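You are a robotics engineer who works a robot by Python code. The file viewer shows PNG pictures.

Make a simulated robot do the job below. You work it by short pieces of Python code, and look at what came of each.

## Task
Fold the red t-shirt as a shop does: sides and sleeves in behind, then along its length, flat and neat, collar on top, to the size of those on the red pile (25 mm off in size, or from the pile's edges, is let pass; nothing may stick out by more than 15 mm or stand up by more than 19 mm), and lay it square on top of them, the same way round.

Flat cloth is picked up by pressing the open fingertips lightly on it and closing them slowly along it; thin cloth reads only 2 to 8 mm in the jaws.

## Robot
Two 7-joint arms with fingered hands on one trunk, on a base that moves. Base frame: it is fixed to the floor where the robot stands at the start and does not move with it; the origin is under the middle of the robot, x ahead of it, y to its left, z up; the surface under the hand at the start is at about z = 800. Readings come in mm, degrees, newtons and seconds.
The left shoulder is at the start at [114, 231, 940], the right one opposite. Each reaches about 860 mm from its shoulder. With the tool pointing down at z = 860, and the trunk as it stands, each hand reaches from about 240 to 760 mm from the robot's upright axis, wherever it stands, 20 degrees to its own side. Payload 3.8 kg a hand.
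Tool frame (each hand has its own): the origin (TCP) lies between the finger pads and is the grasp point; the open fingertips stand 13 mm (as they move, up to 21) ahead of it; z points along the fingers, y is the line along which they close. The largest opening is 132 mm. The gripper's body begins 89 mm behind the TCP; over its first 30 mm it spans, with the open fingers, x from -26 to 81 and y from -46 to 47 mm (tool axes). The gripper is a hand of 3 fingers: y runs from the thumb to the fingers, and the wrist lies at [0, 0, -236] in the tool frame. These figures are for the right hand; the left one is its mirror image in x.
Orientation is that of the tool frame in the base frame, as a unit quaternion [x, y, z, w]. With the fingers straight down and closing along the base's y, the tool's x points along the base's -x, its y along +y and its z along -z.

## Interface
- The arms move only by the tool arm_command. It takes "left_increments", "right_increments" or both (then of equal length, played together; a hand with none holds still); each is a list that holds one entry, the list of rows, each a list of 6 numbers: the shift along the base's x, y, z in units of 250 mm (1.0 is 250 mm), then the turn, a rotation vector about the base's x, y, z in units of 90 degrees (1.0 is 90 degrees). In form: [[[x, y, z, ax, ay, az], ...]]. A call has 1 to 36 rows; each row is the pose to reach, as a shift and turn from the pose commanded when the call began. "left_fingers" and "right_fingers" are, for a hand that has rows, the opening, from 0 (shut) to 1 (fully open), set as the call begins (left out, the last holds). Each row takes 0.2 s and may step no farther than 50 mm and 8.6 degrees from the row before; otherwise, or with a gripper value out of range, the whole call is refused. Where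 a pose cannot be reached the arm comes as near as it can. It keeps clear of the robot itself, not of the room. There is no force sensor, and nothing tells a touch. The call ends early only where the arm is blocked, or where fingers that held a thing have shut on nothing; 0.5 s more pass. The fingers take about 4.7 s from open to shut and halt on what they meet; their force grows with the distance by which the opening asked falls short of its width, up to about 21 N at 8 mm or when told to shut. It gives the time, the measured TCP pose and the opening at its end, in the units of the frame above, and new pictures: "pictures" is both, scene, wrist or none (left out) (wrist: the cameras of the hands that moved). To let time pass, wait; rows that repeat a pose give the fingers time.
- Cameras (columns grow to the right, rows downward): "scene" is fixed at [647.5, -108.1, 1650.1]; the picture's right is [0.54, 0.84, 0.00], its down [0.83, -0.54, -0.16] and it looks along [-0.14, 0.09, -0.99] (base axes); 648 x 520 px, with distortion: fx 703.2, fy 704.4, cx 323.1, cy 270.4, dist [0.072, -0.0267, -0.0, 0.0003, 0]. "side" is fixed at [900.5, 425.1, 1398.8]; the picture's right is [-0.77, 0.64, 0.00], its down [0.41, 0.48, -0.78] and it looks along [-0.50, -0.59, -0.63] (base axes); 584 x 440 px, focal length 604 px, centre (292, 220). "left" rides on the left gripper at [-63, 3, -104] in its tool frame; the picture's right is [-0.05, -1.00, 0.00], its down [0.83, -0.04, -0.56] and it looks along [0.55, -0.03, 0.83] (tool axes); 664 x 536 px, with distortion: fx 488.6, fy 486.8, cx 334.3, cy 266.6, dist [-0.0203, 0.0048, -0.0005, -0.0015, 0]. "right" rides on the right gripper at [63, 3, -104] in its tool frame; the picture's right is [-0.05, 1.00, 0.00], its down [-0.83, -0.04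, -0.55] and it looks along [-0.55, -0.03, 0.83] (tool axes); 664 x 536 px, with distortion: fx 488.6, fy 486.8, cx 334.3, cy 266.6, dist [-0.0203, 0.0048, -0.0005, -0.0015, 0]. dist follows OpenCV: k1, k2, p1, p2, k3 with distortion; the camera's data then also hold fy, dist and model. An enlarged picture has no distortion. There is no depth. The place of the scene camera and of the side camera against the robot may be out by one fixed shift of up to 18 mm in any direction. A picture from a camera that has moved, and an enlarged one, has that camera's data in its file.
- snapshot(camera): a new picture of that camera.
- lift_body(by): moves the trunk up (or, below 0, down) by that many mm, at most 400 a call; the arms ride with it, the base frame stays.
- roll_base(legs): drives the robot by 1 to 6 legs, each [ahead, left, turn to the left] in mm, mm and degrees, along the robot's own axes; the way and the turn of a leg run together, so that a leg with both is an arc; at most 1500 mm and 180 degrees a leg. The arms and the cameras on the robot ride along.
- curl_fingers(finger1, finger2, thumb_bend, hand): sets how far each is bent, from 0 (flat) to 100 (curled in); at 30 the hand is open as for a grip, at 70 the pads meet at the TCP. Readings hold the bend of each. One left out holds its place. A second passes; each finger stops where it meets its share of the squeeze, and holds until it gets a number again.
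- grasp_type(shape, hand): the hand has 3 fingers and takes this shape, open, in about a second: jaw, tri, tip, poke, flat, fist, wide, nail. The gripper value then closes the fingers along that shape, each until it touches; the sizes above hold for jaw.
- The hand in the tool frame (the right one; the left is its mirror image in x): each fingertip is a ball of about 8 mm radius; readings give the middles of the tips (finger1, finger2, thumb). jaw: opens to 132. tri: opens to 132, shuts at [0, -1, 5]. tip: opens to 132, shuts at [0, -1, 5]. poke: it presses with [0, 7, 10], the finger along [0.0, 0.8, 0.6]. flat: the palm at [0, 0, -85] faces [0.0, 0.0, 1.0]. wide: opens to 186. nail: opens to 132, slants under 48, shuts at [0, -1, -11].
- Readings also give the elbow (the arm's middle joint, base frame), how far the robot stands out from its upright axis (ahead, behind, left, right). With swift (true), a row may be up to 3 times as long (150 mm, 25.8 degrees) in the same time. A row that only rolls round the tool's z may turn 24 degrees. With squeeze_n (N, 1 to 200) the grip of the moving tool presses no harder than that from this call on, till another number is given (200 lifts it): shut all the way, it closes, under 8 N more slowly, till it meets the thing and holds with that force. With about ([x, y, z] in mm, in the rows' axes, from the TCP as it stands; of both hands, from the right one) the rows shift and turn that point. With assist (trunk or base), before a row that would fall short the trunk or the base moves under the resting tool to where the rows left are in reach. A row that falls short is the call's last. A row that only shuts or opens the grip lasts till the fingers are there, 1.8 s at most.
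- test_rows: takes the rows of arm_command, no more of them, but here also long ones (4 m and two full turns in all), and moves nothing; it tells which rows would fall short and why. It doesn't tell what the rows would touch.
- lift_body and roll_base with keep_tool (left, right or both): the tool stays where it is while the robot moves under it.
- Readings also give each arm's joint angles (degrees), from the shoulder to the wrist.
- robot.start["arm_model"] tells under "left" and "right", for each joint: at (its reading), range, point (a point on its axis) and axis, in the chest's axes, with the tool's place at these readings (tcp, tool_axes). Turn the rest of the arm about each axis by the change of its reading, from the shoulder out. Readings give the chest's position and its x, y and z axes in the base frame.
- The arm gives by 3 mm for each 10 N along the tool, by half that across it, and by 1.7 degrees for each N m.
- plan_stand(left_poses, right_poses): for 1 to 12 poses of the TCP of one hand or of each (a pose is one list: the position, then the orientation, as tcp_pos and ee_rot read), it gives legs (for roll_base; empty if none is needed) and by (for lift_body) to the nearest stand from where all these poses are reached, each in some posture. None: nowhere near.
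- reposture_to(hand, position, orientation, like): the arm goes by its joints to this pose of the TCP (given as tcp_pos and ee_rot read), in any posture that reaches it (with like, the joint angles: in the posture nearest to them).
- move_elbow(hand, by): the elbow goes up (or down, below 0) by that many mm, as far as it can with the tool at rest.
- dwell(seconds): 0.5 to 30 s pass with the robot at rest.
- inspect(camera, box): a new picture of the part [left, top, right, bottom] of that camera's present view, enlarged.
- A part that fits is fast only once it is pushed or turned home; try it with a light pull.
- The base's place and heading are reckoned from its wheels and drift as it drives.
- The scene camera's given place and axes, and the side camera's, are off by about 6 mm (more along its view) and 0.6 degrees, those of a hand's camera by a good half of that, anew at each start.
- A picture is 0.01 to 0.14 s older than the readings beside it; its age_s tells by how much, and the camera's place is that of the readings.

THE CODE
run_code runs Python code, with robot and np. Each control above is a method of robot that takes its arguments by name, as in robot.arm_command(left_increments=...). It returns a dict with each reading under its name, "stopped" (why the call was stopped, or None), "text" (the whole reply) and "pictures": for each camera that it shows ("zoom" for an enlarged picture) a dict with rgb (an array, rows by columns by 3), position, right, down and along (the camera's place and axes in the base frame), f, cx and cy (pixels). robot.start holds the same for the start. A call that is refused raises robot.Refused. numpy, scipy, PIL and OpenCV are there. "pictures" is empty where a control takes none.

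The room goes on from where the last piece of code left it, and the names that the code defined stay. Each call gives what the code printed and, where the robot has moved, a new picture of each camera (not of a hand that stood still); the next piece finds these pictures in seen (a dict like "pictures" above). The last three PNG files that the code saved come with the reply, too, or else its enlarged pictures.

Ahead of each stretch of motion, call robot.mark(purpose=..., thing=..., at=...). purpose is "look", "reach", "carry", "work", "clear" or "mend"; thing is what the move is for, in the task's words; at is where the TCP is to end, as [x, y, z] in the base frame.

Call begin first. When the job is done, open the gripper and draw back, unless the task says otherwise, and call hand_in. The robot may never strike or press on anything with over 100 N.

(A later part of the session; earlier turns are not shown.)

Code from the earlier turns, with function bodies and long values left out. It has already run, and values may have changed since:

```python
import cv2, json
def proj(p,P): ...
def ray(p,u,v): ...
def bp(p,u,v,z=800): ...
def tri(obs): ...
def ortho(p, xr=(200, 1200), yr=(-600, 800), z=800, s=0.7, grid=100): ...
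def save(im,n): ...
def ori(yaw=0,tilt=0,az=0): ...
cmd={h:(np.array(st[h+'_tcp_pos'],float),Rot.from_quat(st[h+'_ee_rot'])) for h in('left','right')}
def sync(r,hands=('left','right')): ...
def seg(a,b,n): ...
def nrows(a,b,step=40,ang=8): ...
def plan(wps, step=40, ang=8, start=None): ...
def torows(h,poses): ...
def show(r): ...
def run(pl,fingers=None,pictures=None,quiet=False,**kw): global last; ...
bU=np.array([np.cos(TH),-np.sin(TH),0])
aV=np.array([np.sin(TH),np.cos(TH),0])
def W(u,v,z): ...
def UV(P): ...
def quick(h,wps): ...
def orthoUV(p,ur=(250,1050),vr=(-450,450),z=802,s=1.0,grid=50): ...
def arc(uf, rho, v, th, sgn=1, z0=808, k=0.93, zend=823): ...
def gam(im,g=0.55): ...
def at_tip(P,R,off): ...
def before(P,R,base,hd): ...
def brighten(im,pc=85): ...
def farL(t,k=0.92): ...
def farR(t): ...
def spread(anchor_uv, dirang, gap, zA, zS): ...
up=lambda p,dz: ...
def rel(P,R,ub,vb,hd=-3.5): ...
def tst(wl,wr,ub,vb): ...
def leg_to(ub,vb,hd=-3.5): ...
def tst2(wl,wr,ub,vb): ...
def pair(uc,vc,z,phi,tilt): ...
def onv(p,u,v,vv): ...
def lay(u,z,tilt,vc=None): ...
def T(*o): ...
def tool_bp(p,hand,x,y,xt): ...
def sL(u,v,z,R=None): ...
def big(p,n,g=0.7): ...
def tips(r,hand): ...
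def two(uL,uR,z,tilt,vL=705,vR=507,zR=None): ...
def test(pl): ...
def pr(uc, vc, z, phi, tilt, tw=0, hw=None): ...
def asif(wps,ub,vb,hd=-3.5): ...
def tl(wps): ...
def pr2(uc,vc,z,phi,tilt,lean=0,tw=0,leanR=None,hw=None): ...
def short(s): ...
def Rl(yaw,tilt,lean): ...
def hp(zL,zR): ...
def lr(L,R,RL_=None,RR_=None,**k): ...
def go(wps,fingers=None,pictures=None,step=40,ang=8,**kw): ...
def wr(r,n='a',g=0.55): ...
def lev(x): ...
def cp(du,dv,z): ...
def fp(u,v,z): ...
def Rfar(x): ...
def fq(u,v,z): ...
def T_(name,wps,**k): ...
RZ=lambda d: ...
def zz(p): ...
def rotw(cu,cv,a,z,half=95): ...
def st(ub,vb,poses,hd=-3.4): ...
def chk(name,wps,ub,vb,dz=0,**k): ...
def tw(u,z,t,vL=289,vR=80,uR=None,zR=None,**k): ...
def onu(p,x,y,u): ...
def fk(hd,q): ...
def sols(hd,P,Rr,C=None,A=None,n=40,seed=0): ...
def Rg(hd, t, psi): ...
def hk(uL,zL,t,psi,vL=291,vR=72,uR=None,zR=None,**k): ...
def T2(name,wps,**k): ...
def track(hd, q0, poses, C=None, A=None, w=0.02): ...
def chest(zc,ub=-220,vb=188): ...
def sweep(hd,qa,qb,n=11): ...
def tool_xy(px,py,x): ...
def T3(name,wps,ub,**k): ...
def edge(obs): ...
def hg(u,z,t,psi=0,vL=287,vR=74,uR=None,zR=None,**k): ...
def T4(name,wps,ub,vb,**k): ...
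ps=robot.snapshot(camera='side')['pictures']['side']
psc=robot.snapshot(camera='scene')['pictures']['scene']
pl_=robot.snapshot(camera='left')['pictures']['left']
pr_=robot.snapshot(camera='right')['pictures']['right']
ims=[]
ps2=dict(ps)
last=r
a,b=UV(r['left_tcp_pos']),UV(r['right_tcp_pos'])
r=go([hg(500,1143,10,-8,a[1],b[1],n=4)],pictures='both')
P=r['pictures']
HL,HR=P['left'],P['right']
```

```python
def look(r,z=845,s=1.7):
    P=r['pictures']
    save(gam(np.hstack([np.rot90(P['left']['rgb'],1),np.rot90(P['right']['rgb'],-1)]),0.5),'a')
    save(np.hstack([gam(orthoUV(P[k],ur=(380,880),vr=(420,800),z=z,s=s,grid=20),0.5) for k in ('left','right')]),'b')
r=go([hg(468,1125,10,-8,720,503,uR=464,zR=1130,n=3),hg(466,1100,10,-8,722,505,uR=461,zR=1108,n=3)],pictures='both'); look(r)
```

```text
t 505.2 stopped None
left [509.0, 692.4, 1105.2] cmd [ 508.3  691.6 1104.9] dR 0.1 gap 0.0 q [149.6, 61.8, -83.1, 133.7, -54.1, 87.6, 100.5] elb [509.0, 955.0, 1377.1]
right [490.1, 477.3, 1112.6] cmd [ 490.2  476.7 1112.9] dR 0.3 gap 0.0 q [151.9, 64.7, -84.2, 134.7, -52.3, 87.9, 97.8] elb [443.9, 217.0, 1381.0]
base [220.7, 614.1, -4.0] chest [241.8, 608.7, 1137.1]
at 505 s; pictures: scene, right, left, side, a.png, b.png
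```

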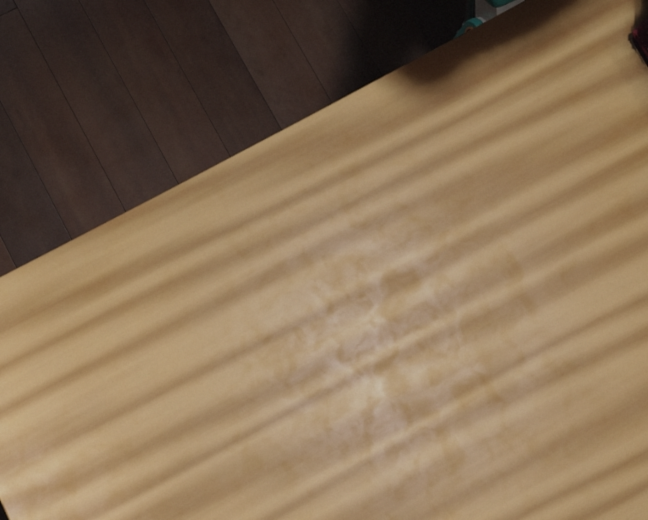

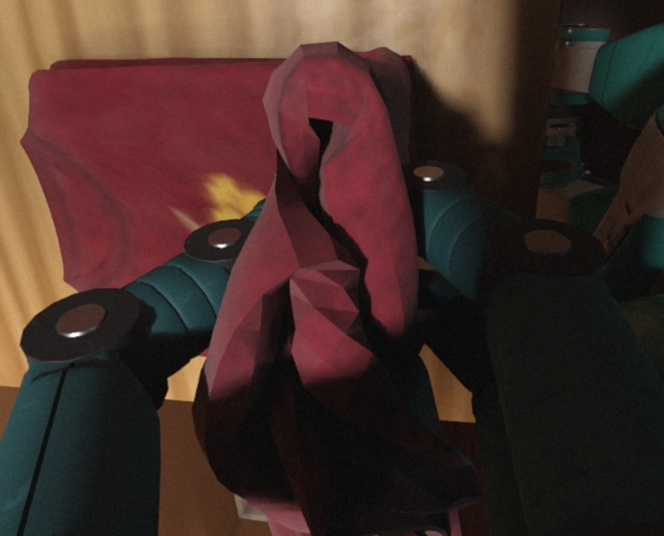

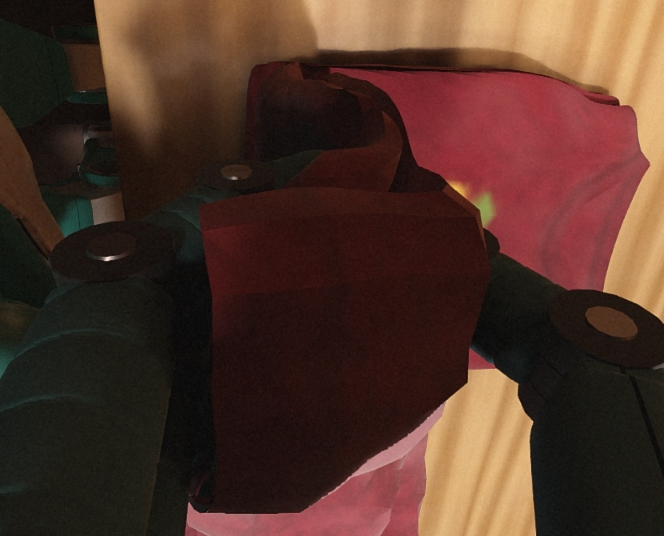

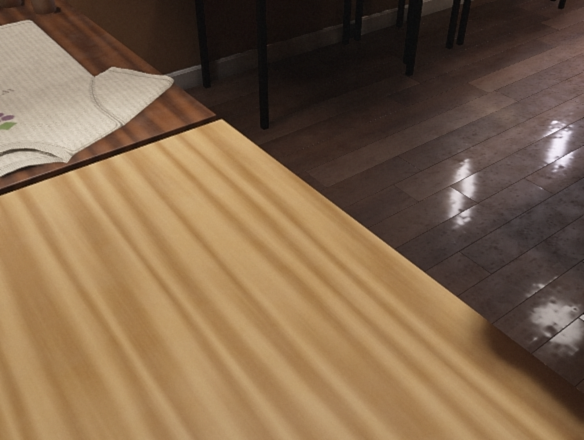

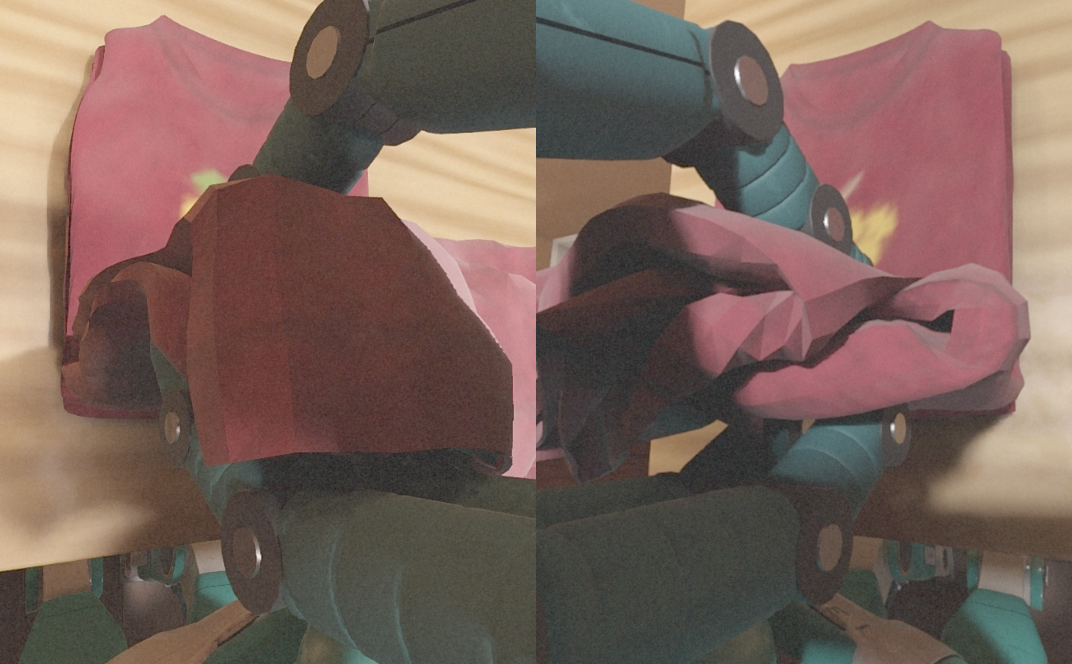

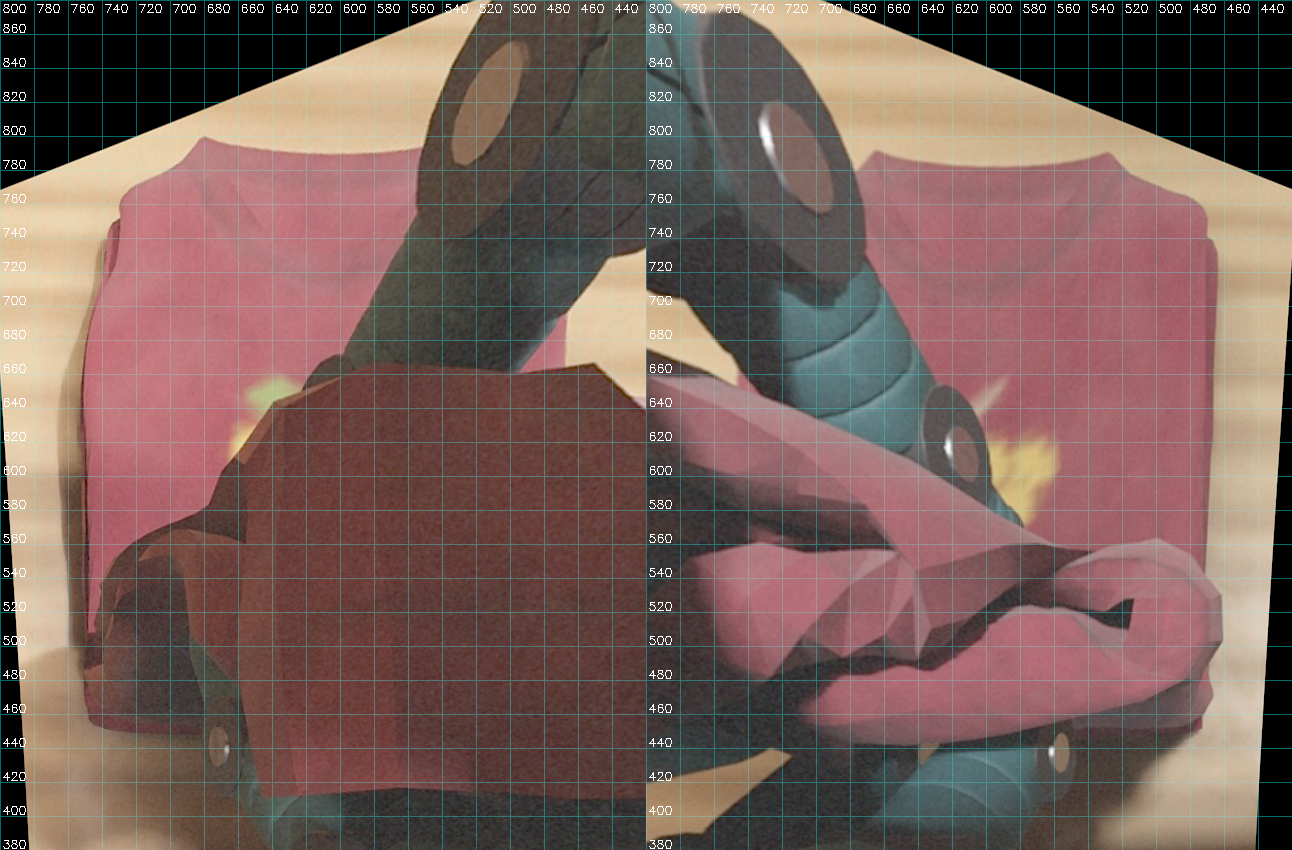

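```python
P1=r['pictures']
za=robot.inspect(camera='scene',box=[588,0,648,70])['pictures']['zoom']
zb=robot.inspect(camera='right',box=[330,10,450,130])['pictures']['zoom']
zc=robot.inspect(camera='left',box=[220,20,350,150])['pictures']['zoom']
h_=520
f_=lambda im: cv2.resize(im,(int(im.shape[1]*h_/im.shape[0]),h_))
save(np.hstack([f_(gam(np.rot90(zc['rgb'],1),0.4)),f_(gam(np.rot90(zb['rgb'],-1),0.4)),f_(gam(za['rgb'],0.4))]),'a')
print(tri([(HR,468,56),(P1['right'],413,56)])[0]@np.array([bU,aV,[0,0,1]]).T, tri([(HR,88,136),(P1['right'],21,142)])[0]@np.array([bU,aV,[0,0,1]]).T, tri([(HL,589,148),(P1['left'],650,164)])[0]@np.array([bU,aV,[0,0,1]]).T)
```

```text
[450.49195828 473.50747898 832.62925747] [795.78104842 528.22203262 838.09337142] [807.6850696  678.41468708 838.64039551]
at 506 s; pictures: a.png
```

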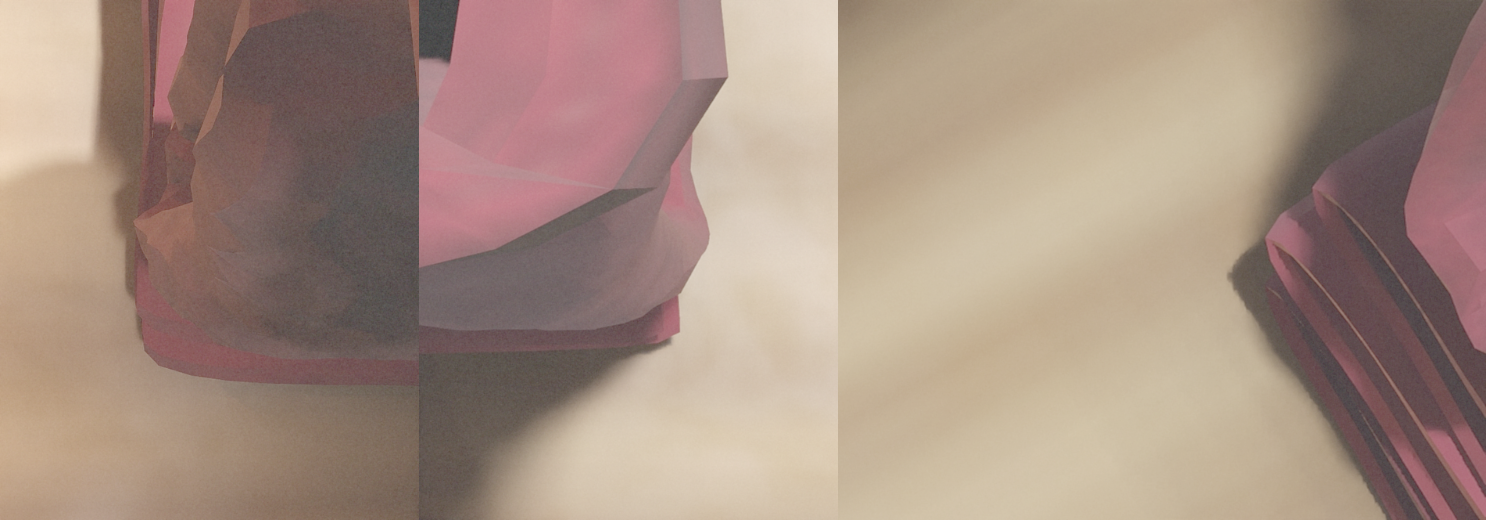

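```python
sa=za['rgb'].shape; sb=zb['rgb'].shape; print(sa,sb)
def A_(x,y): k=sa[0]/520; return ((x-838)*k,y*k)
def B_(x,y):
    k=sb[1]/520; xr,yr=(x-419)*k,y*k   # rot90(-1): new[i,j]=old[H-1-j,i]
    return (yr,sb[0]-1-xr)
for k,(a,b) in {'packet corner':((1410,232),(708,238)),'pile top corner':((1314,187),(680,332))}.items():
    X,e=tri([(za,*A_(*a)),(zb,*B_(*b))]); print(k,UV(X),np.round(e,1))
```

```text
(520, 648, 3) (536, 664, 3)
packet corner [475.  469.3 863.6] [6.7 6.7]
pile top corner [456.9 475.3 842.5] [5.7 5.7]
at 506 s; pictures: none, as the robot has not moved
```

```python
r=go([hg(452,1097,10,-8,725,508,uR=449,zR=1104,n=2),hg(452,1084,8,-8,725,508,uR=450,zR=1092,n=3),hg(492,1066,3,-8,724,507,uR=495,zR=1074,n=4)],pictures='both'); look(r)
za=robot.inspect(camera='scene',box=[588,0,648,70])['pictures']['zoom']; save(gam(za['rgb'],0.4),'c')
```

```text
t 507.9 stopped None
left [535.1, 692.4, 1070.5] cmd [ 535.   691.9 1070.9] dR 0.2 gap 0.0 q [141.5, 61.1, -86.1, 129.8, -57.4, 86.7, 94.7] elb [534.9, 956.0, 1346.8]
right [525.1, 477.0, 1078.6] cmd [ 524.8  476.5 1078.9] dR 0.3 gap 0.0 q [143.2, 63.0, -87.6, 129.2, -56.6, 87.1, 91.4] elb [475.1, 216.9, 1352.0]
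base [220.7, 614.1, -4.0] chest [241.5, 608.5, 1137.1]
at 509 s; pictures: scene, right, left, side, a.png, b.png, c.png
```

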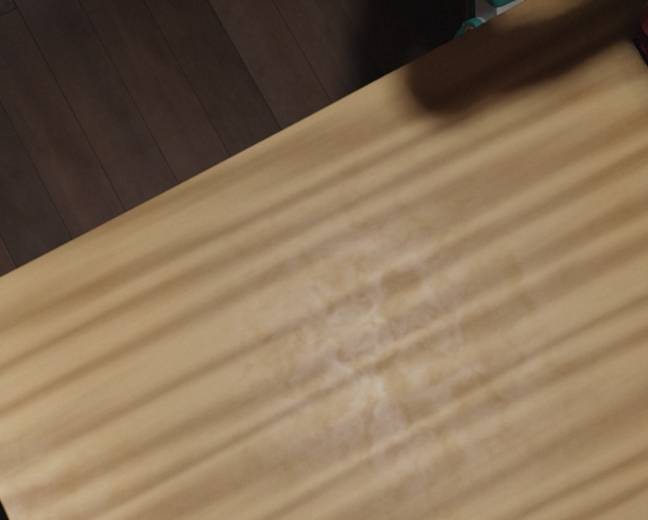

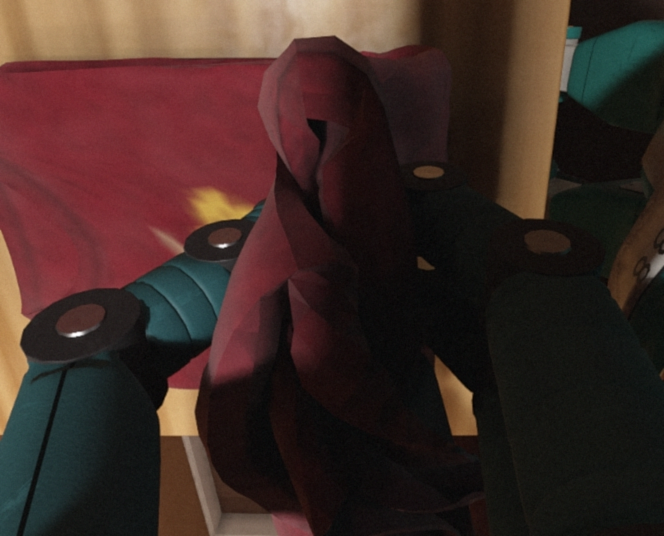

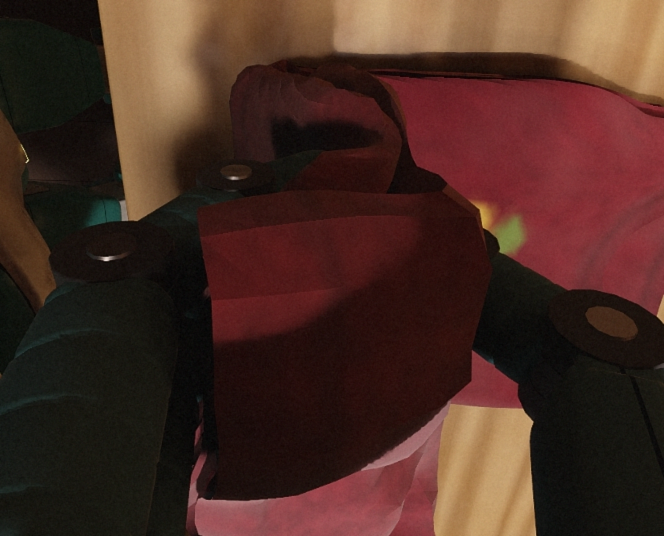

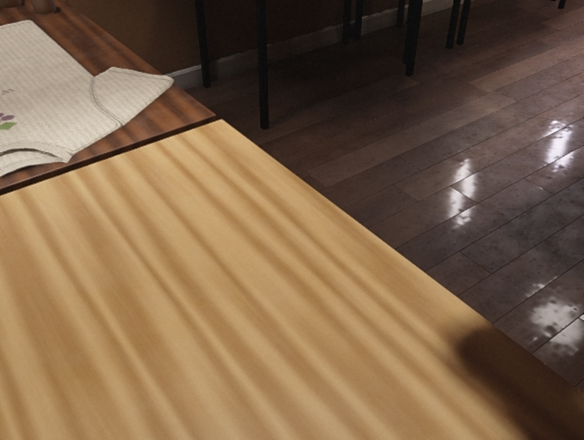

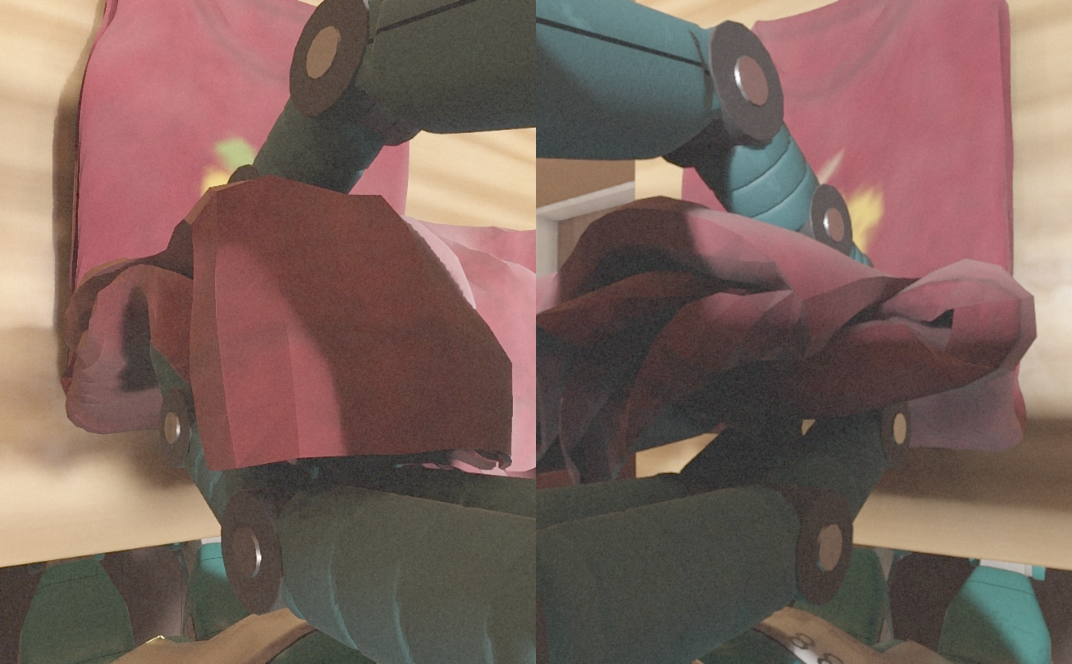

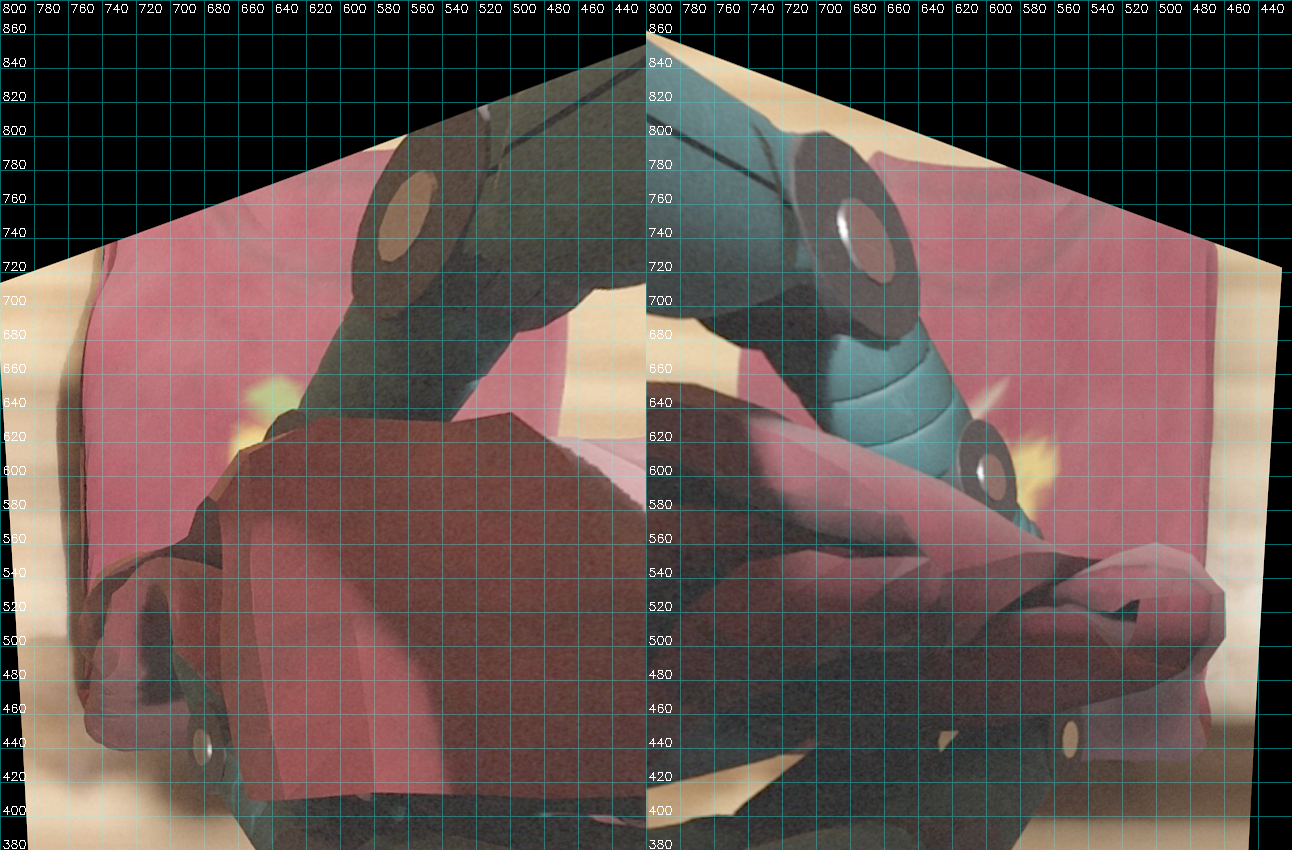

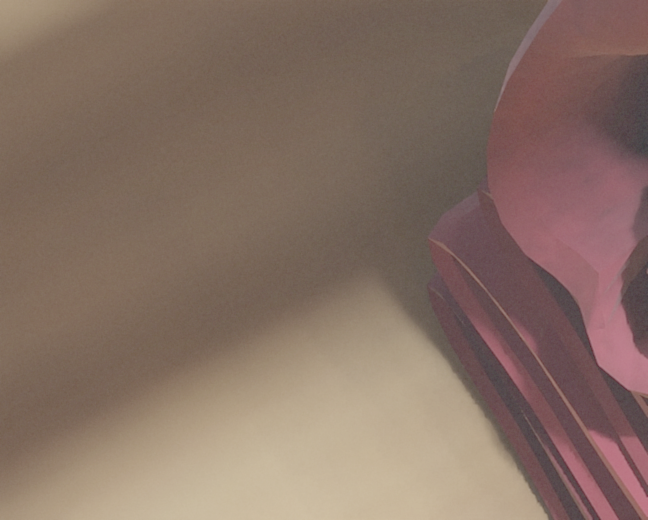

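```python
r=go([hg(556,1040,-6,-8,724,507,zR=1045),hg(618,992,-16,-8,723,506,zR=995),hg(664,935,-23,-8,723,506,uR=665)],step=16,pictures='both'); look(r)
za=robot.inspect(camera='scene',box=[588,0,648,70])['pictures']['zoom']; save(gam(za['rgb'],0.4),'c')
```

```text
t 512.4 stopped None
left [709.4, 681.5, 939.3] cmd [708.8 680.3 939.6] dR 0.2 gap 0.0 q [115.7, 40.4, -94.8, 72.8, -59.3, 97.6, 52.1] elb [617.9, 875.0, 1211.0]
right [696.5, 466.1, 938.9] cmd [696.6 465.  939.6] dR 0.3 gap 0.0 q [116.4, 41.1, -96.3, 73.5, -59.1, 96.8, 50.6] elb [577.0, 291.0, 1216.0]
base [220.7, 614.2, -4.0] chest [240.9, 608.8, 1138.0]
at 514 s; pictures: scene, right, left, side, a.png, b.png, c.png
```

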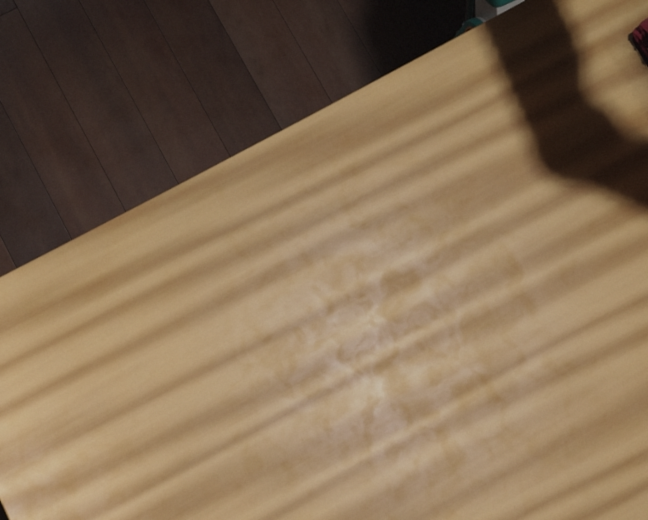

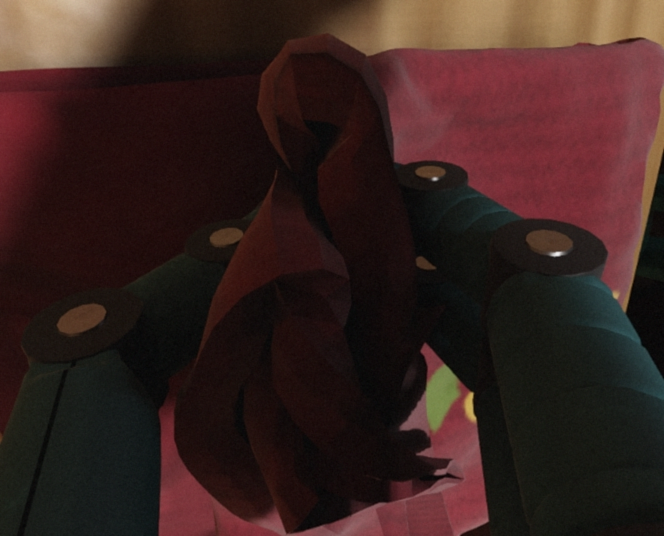

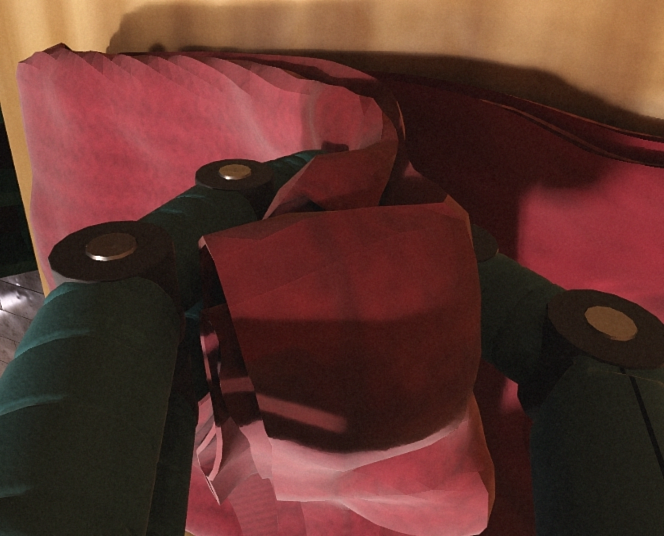

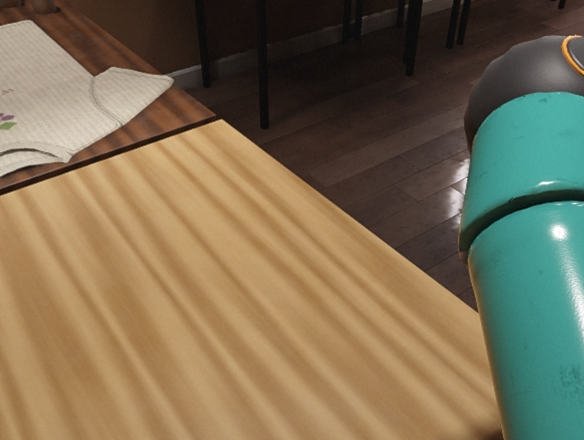

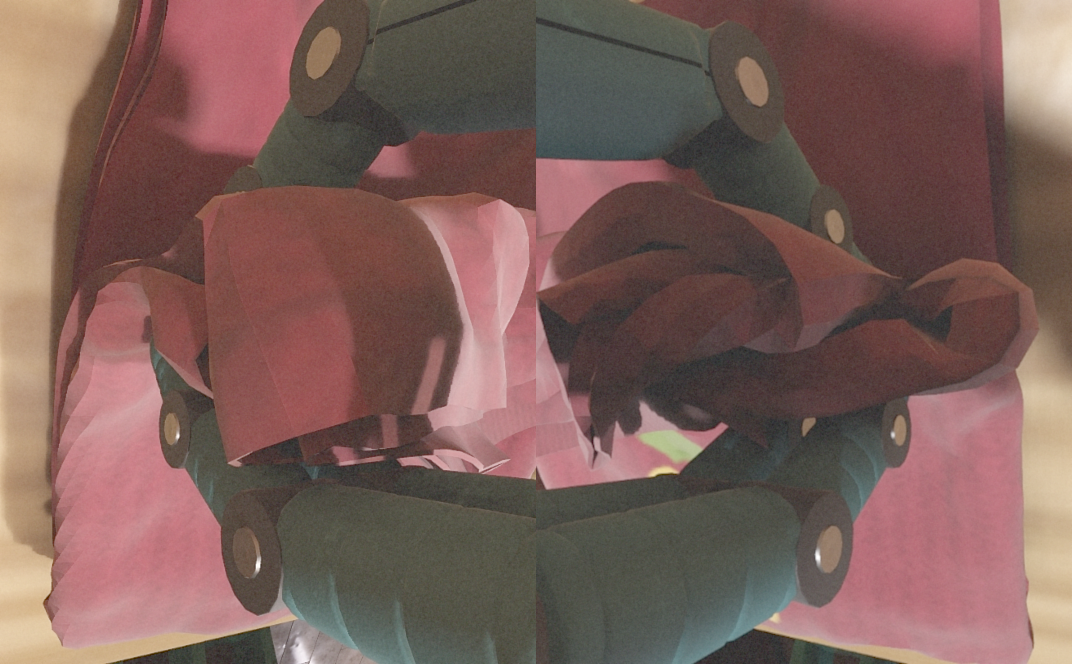

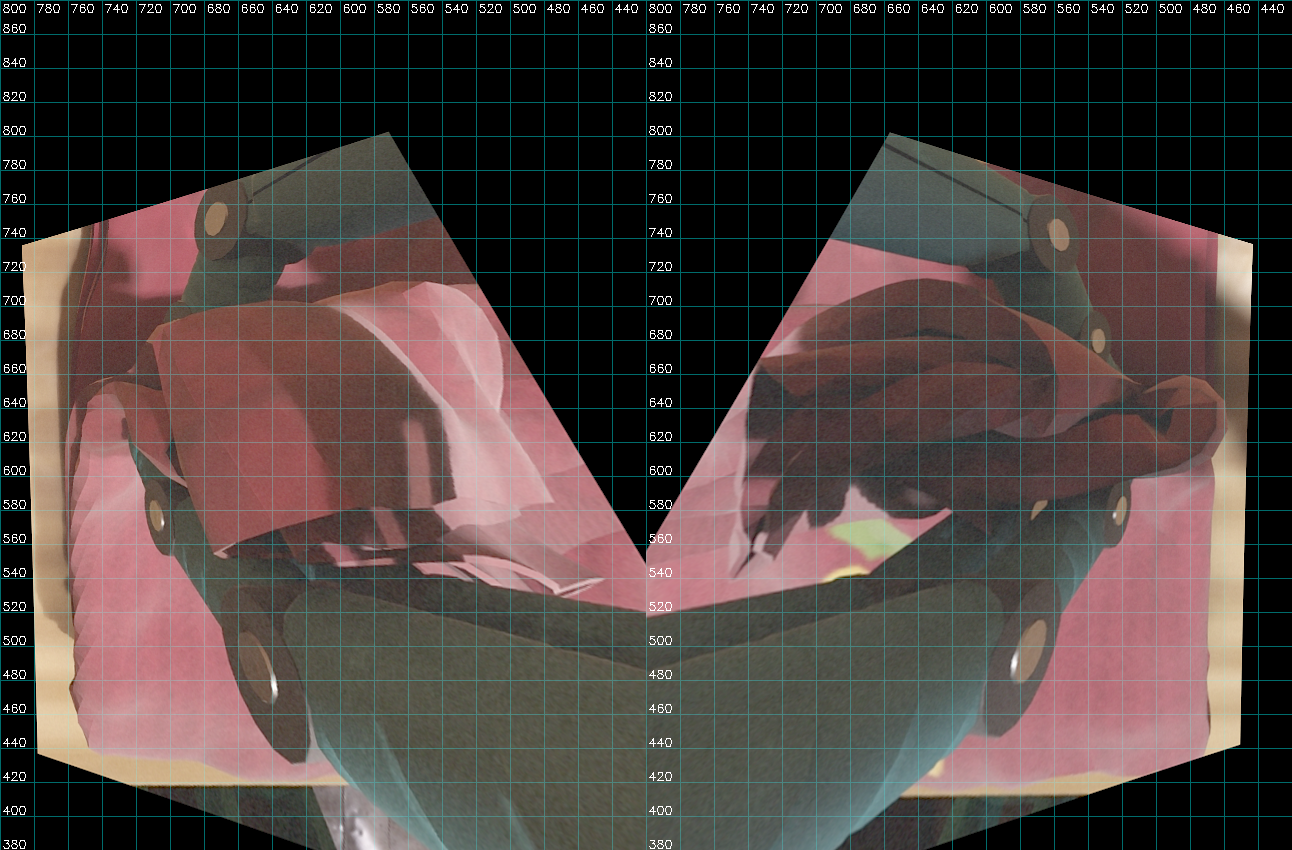

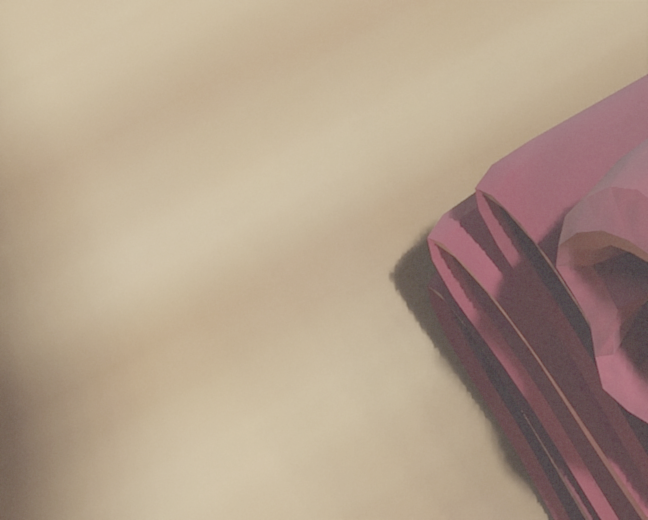

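```python
r=go([hg(692,895,-27,-8,723,506,uR=695),hg(708,866,-30,-8,723,506,uR=712)],step=12,pictures='both'); look(r,z=860)
za=robot.inspect(camera='scene',box=[588,0,648,70])['pictures']['zoom']; save(gam(za['rgb'],0.4),'c')
for hd in ('left','right'): print(hd,tips(r,hd))
```

```text
t 520.1 stopped None
left [753.1, 678.7, 870.7] cmd [753.2 677.6 870.3] dR 0.3 gap 0.0 q [107.1, 23.6, -96.9, 37.9, -61.2, 105.1, 33.1] elb [623.0, 798.0, 1136.9]
right [743.8, 462.8, 870.4] cmd [744.1 462.1 870.3] dR 0.3 gap 0.0 q [107.3, 22.8, -98.3, 35.2, -61.0, 105.6, 29.8] elb [593.9, 374.0, 1135.7]
base [220.6, 614.1, -4.0] chest [240.4, 608.8, 1138.0]
left [array([700.7, 736.2, 870.6]), array([700.3, 712.3, 867.2]), array([719.2, 723.7, 860.1])]
right [array([706.8, 493.6, 869.4]), array([705.1, 518.8, 867.4]), array([722.8, 506.3, 858.9])]
at 521 s; pictures: scene, right, left, side, a.png, b.png, c.png
```

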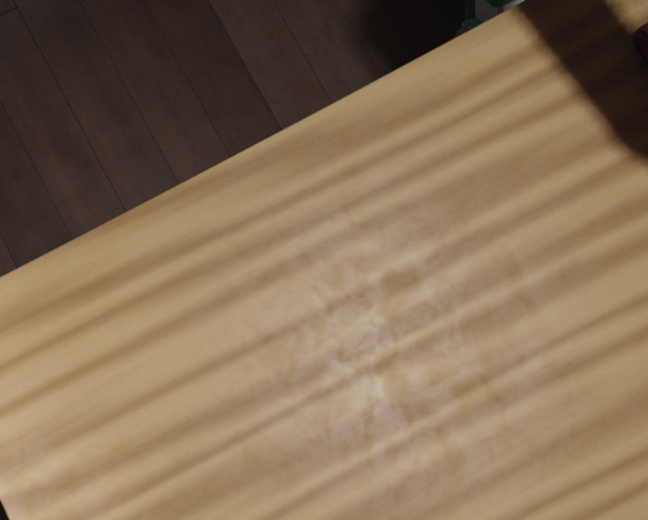

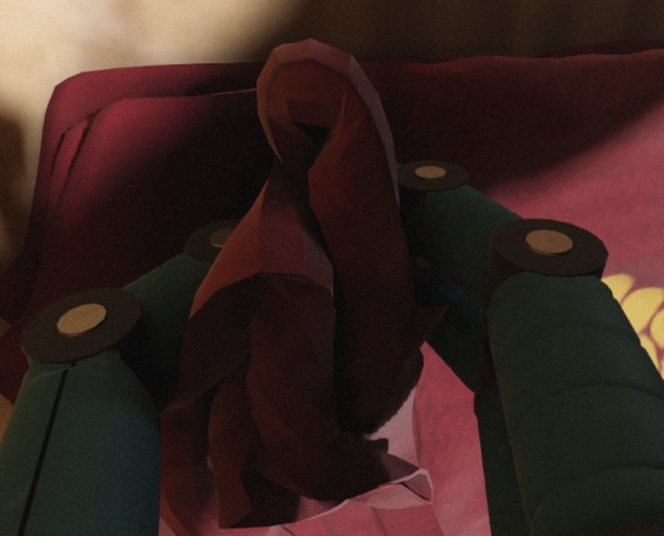

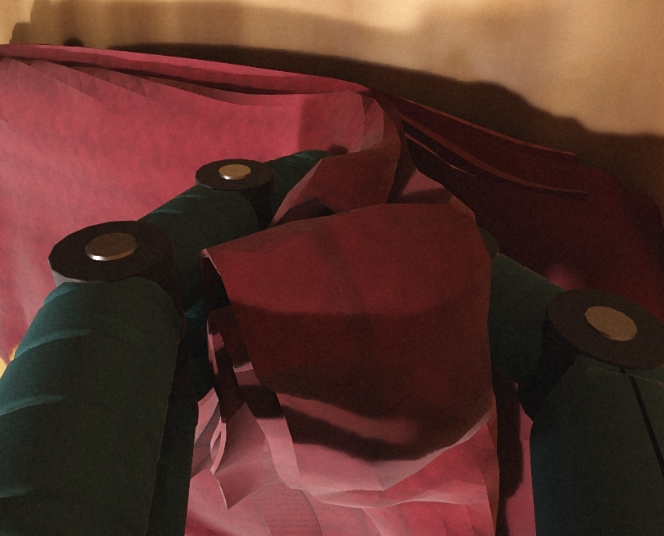

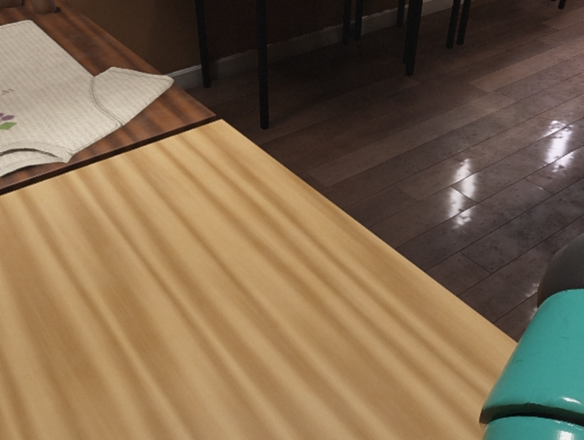

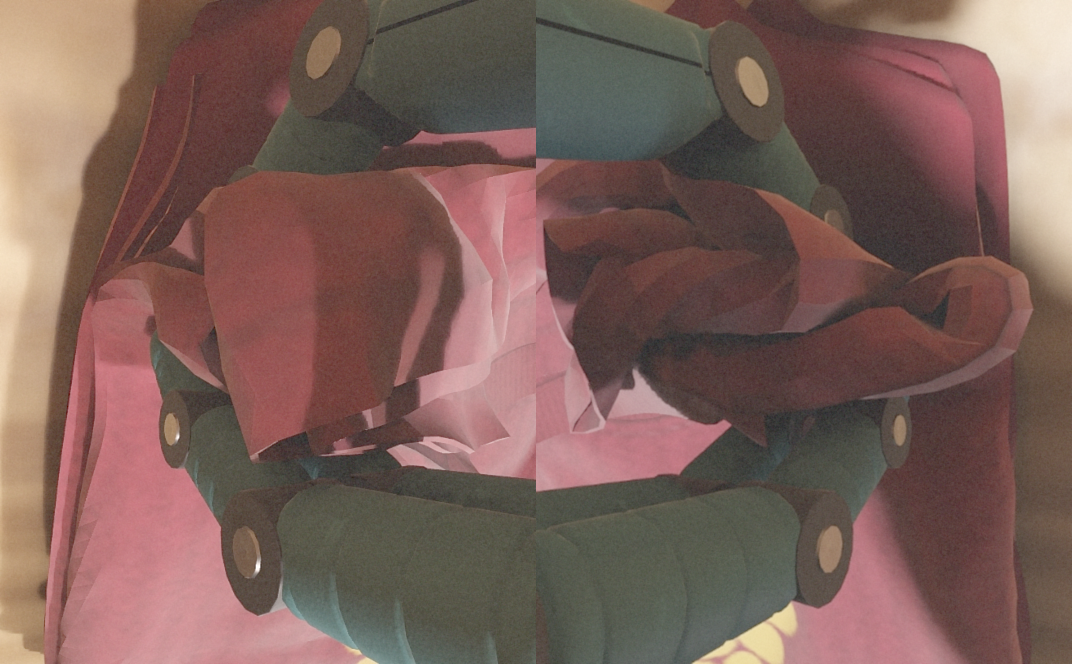

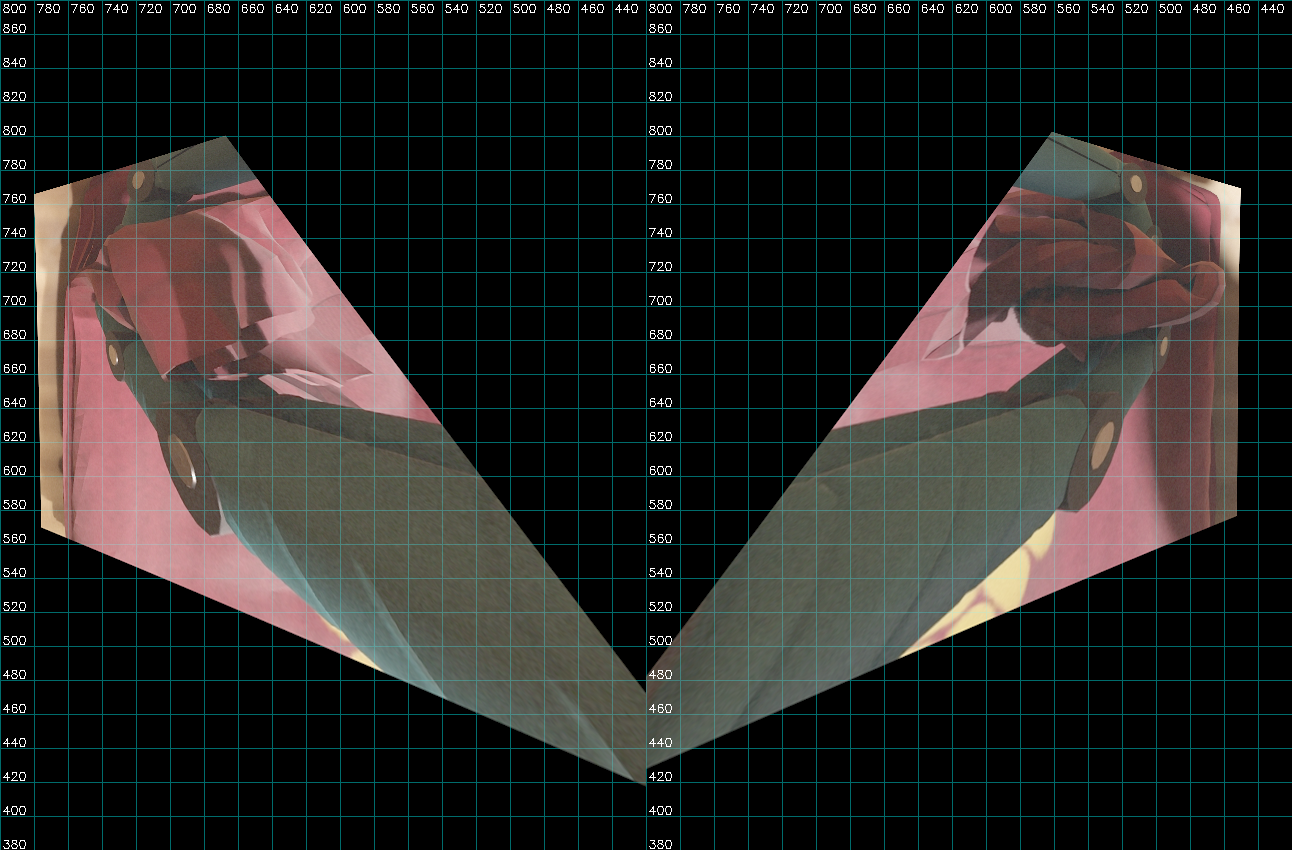

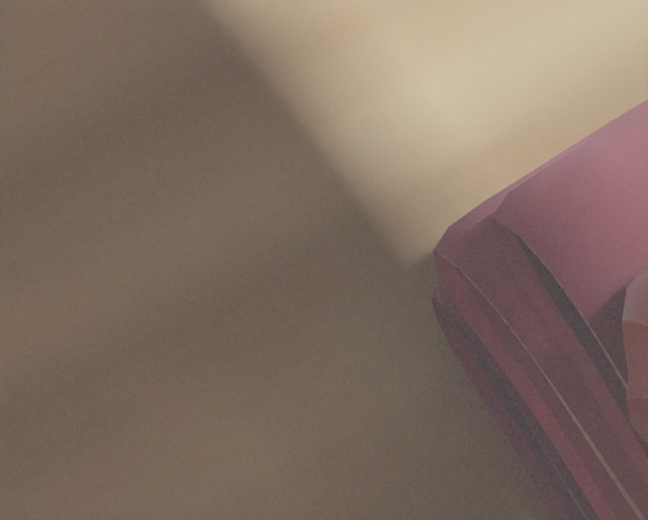

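```python
za=robot.inspect(camera='scene',box=[588,0,648,70])['pictures']['zoom']
im=gam(za['rgb'],0.35); save(cv2.resize(im[100:,330:],None,fx=2.4,fy=2.4,interpolation=cv2.INTER_CUBIC),'a')
for k,(x,y,z) in {'bottom shirt now':(435,252,815),'bottom shirt before':(429,239,815),'top shirt now':(495,220,833),'top shirt before':(477,188,833),'packet now':(623,318,852),'packet before':(561,240,856)}.items():
    print(k,UV(bp(za,x,y,z)))
r=robot.snapshot(camera='left'); print(r['text'][:200])
print({h_:UV(cmd[h_][0]) for h_ in cmd}, last['left_fingertips'], last['right_fingertips'])
```

```text
bottom shirt now [462.  483.8 815. ]
bottom shirt before [459.5 484.3 815. ]
top shirt now [466.2 483.7 833. ]
top shirt before [460.  484.2 833. ]
packet now [494.7 479.4 852. ]
packet before [479.5 475.4 856. ]
taken
{'left': array([710.5, 722.3, 870.3]), 'right': array([714.5, 506.7, 870.3])} [[-12.0, 8.2, 6.6], [12.1, 6.9, 6.4], [0.4, -13.0, 4.7]] [[13.0, 5.9, 6.4], [-12.4, 6.3, 5.5], [0.3, -13.2, 5.8]]
at 522 s; pictures: a.png
```

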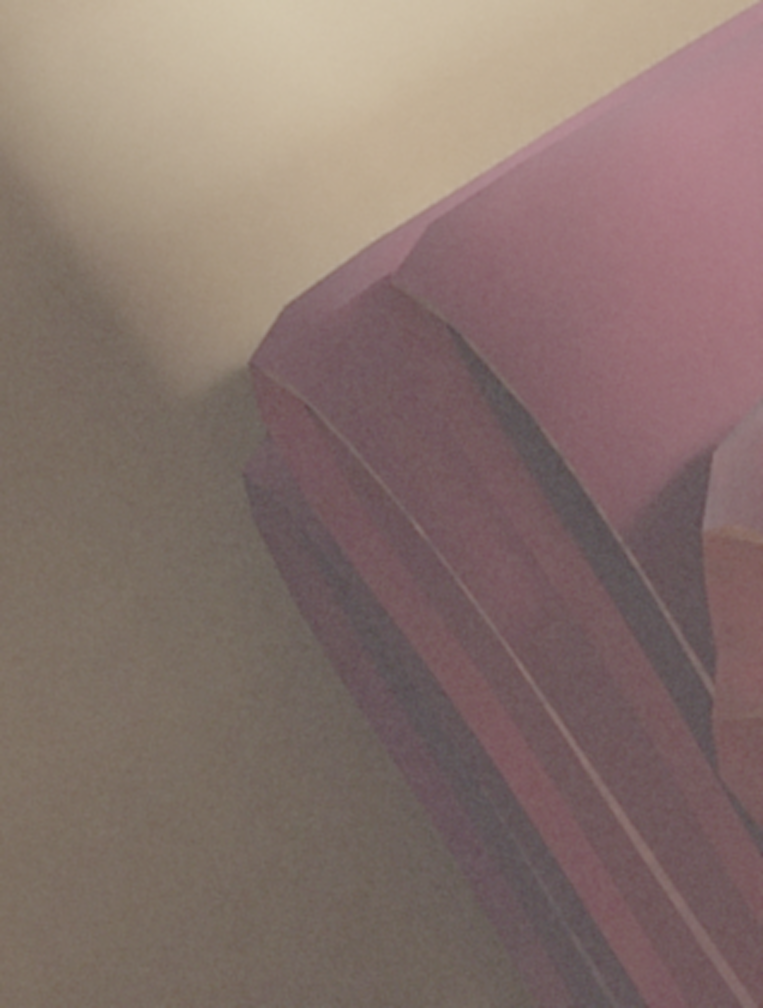

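```python
robot.mark(purpose='mend',thing='red t-shirt',at=[float(x) for x in W(450,725,1110)])
r=go([hg(690,895,-27,-8,723,506,uR=693),hg(655,950,-23,-8,723,506,uR=657)],step=16,pictures='both'); M1=r['pictures']
r=go([hg(600,1015,-14,-8,723,506,uR=602,zR=1018)],step=18,pictures='both'); M2=r['pictures']
save(gam(np.vstack([np.hstack([M[k]['rgb'] for k in('left','right')]) for M in (M1,M2)]),0.5),'a')
save(np.hstack([gam(orthoUV(M[k],ur=(380,700),vr=(420,800),z=850,s=1.0,grid=20),0.5) for M in (M1,M2) for k in ('left','right')]),'b')
za=robot.inspect(camera='scene',box=[588,0,648,70])['pictures']['zoom']; save(gam(za['rgb'],0.4),'c')
```

```text
t 523.7 stopped None
left [699.7, 682.2, 955.1] cmd [699.8 680.9 954.6] dR 0.4 gap 0.0 q [118.3, 42.1, -95.7, 76.0, -57.1, 97.7, 53.6] elb [615.0, 879.9, 1225.1]
right [689.0, 466.4, 954.4] cmd [688.6 465.5 954.6] dR 0.2 gap 0.0 q [118.7, 42.6, -96.9, 75.6, -57.0, 97.4, 51.1] elb [573.9, 286.9, 1226.8]
base [220.6, 614.2, -4.0] chest [241.7, 608.8, 1136.8]
t 525.4 stopped None
left [644.4, 685.6, 1019.6] cmd [ 644.2  684.3 1019.8] dR 0.2 gap 0.0 q [127.2, 52.4, -92.3, 98.5, -57.0, 93.7, 68.2] elb [586.9, 924.0, 1281.1]
right [632.8, 469.6, 1022.3] cmd [ 633.   468.9 1022.8] dR 0.3 gap 0.0 q [128.0, 53.5, -93.4, 98.5, -56.8, 93.7, 65.7] elb [536.9, 244.9, 1285.1]
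base [220.6, 614.1, -4.0] chest [241.7, 608.7, 1136.8]
at 527 s; pictures: scene, right, left, side, a.png, b.png, c.png
```

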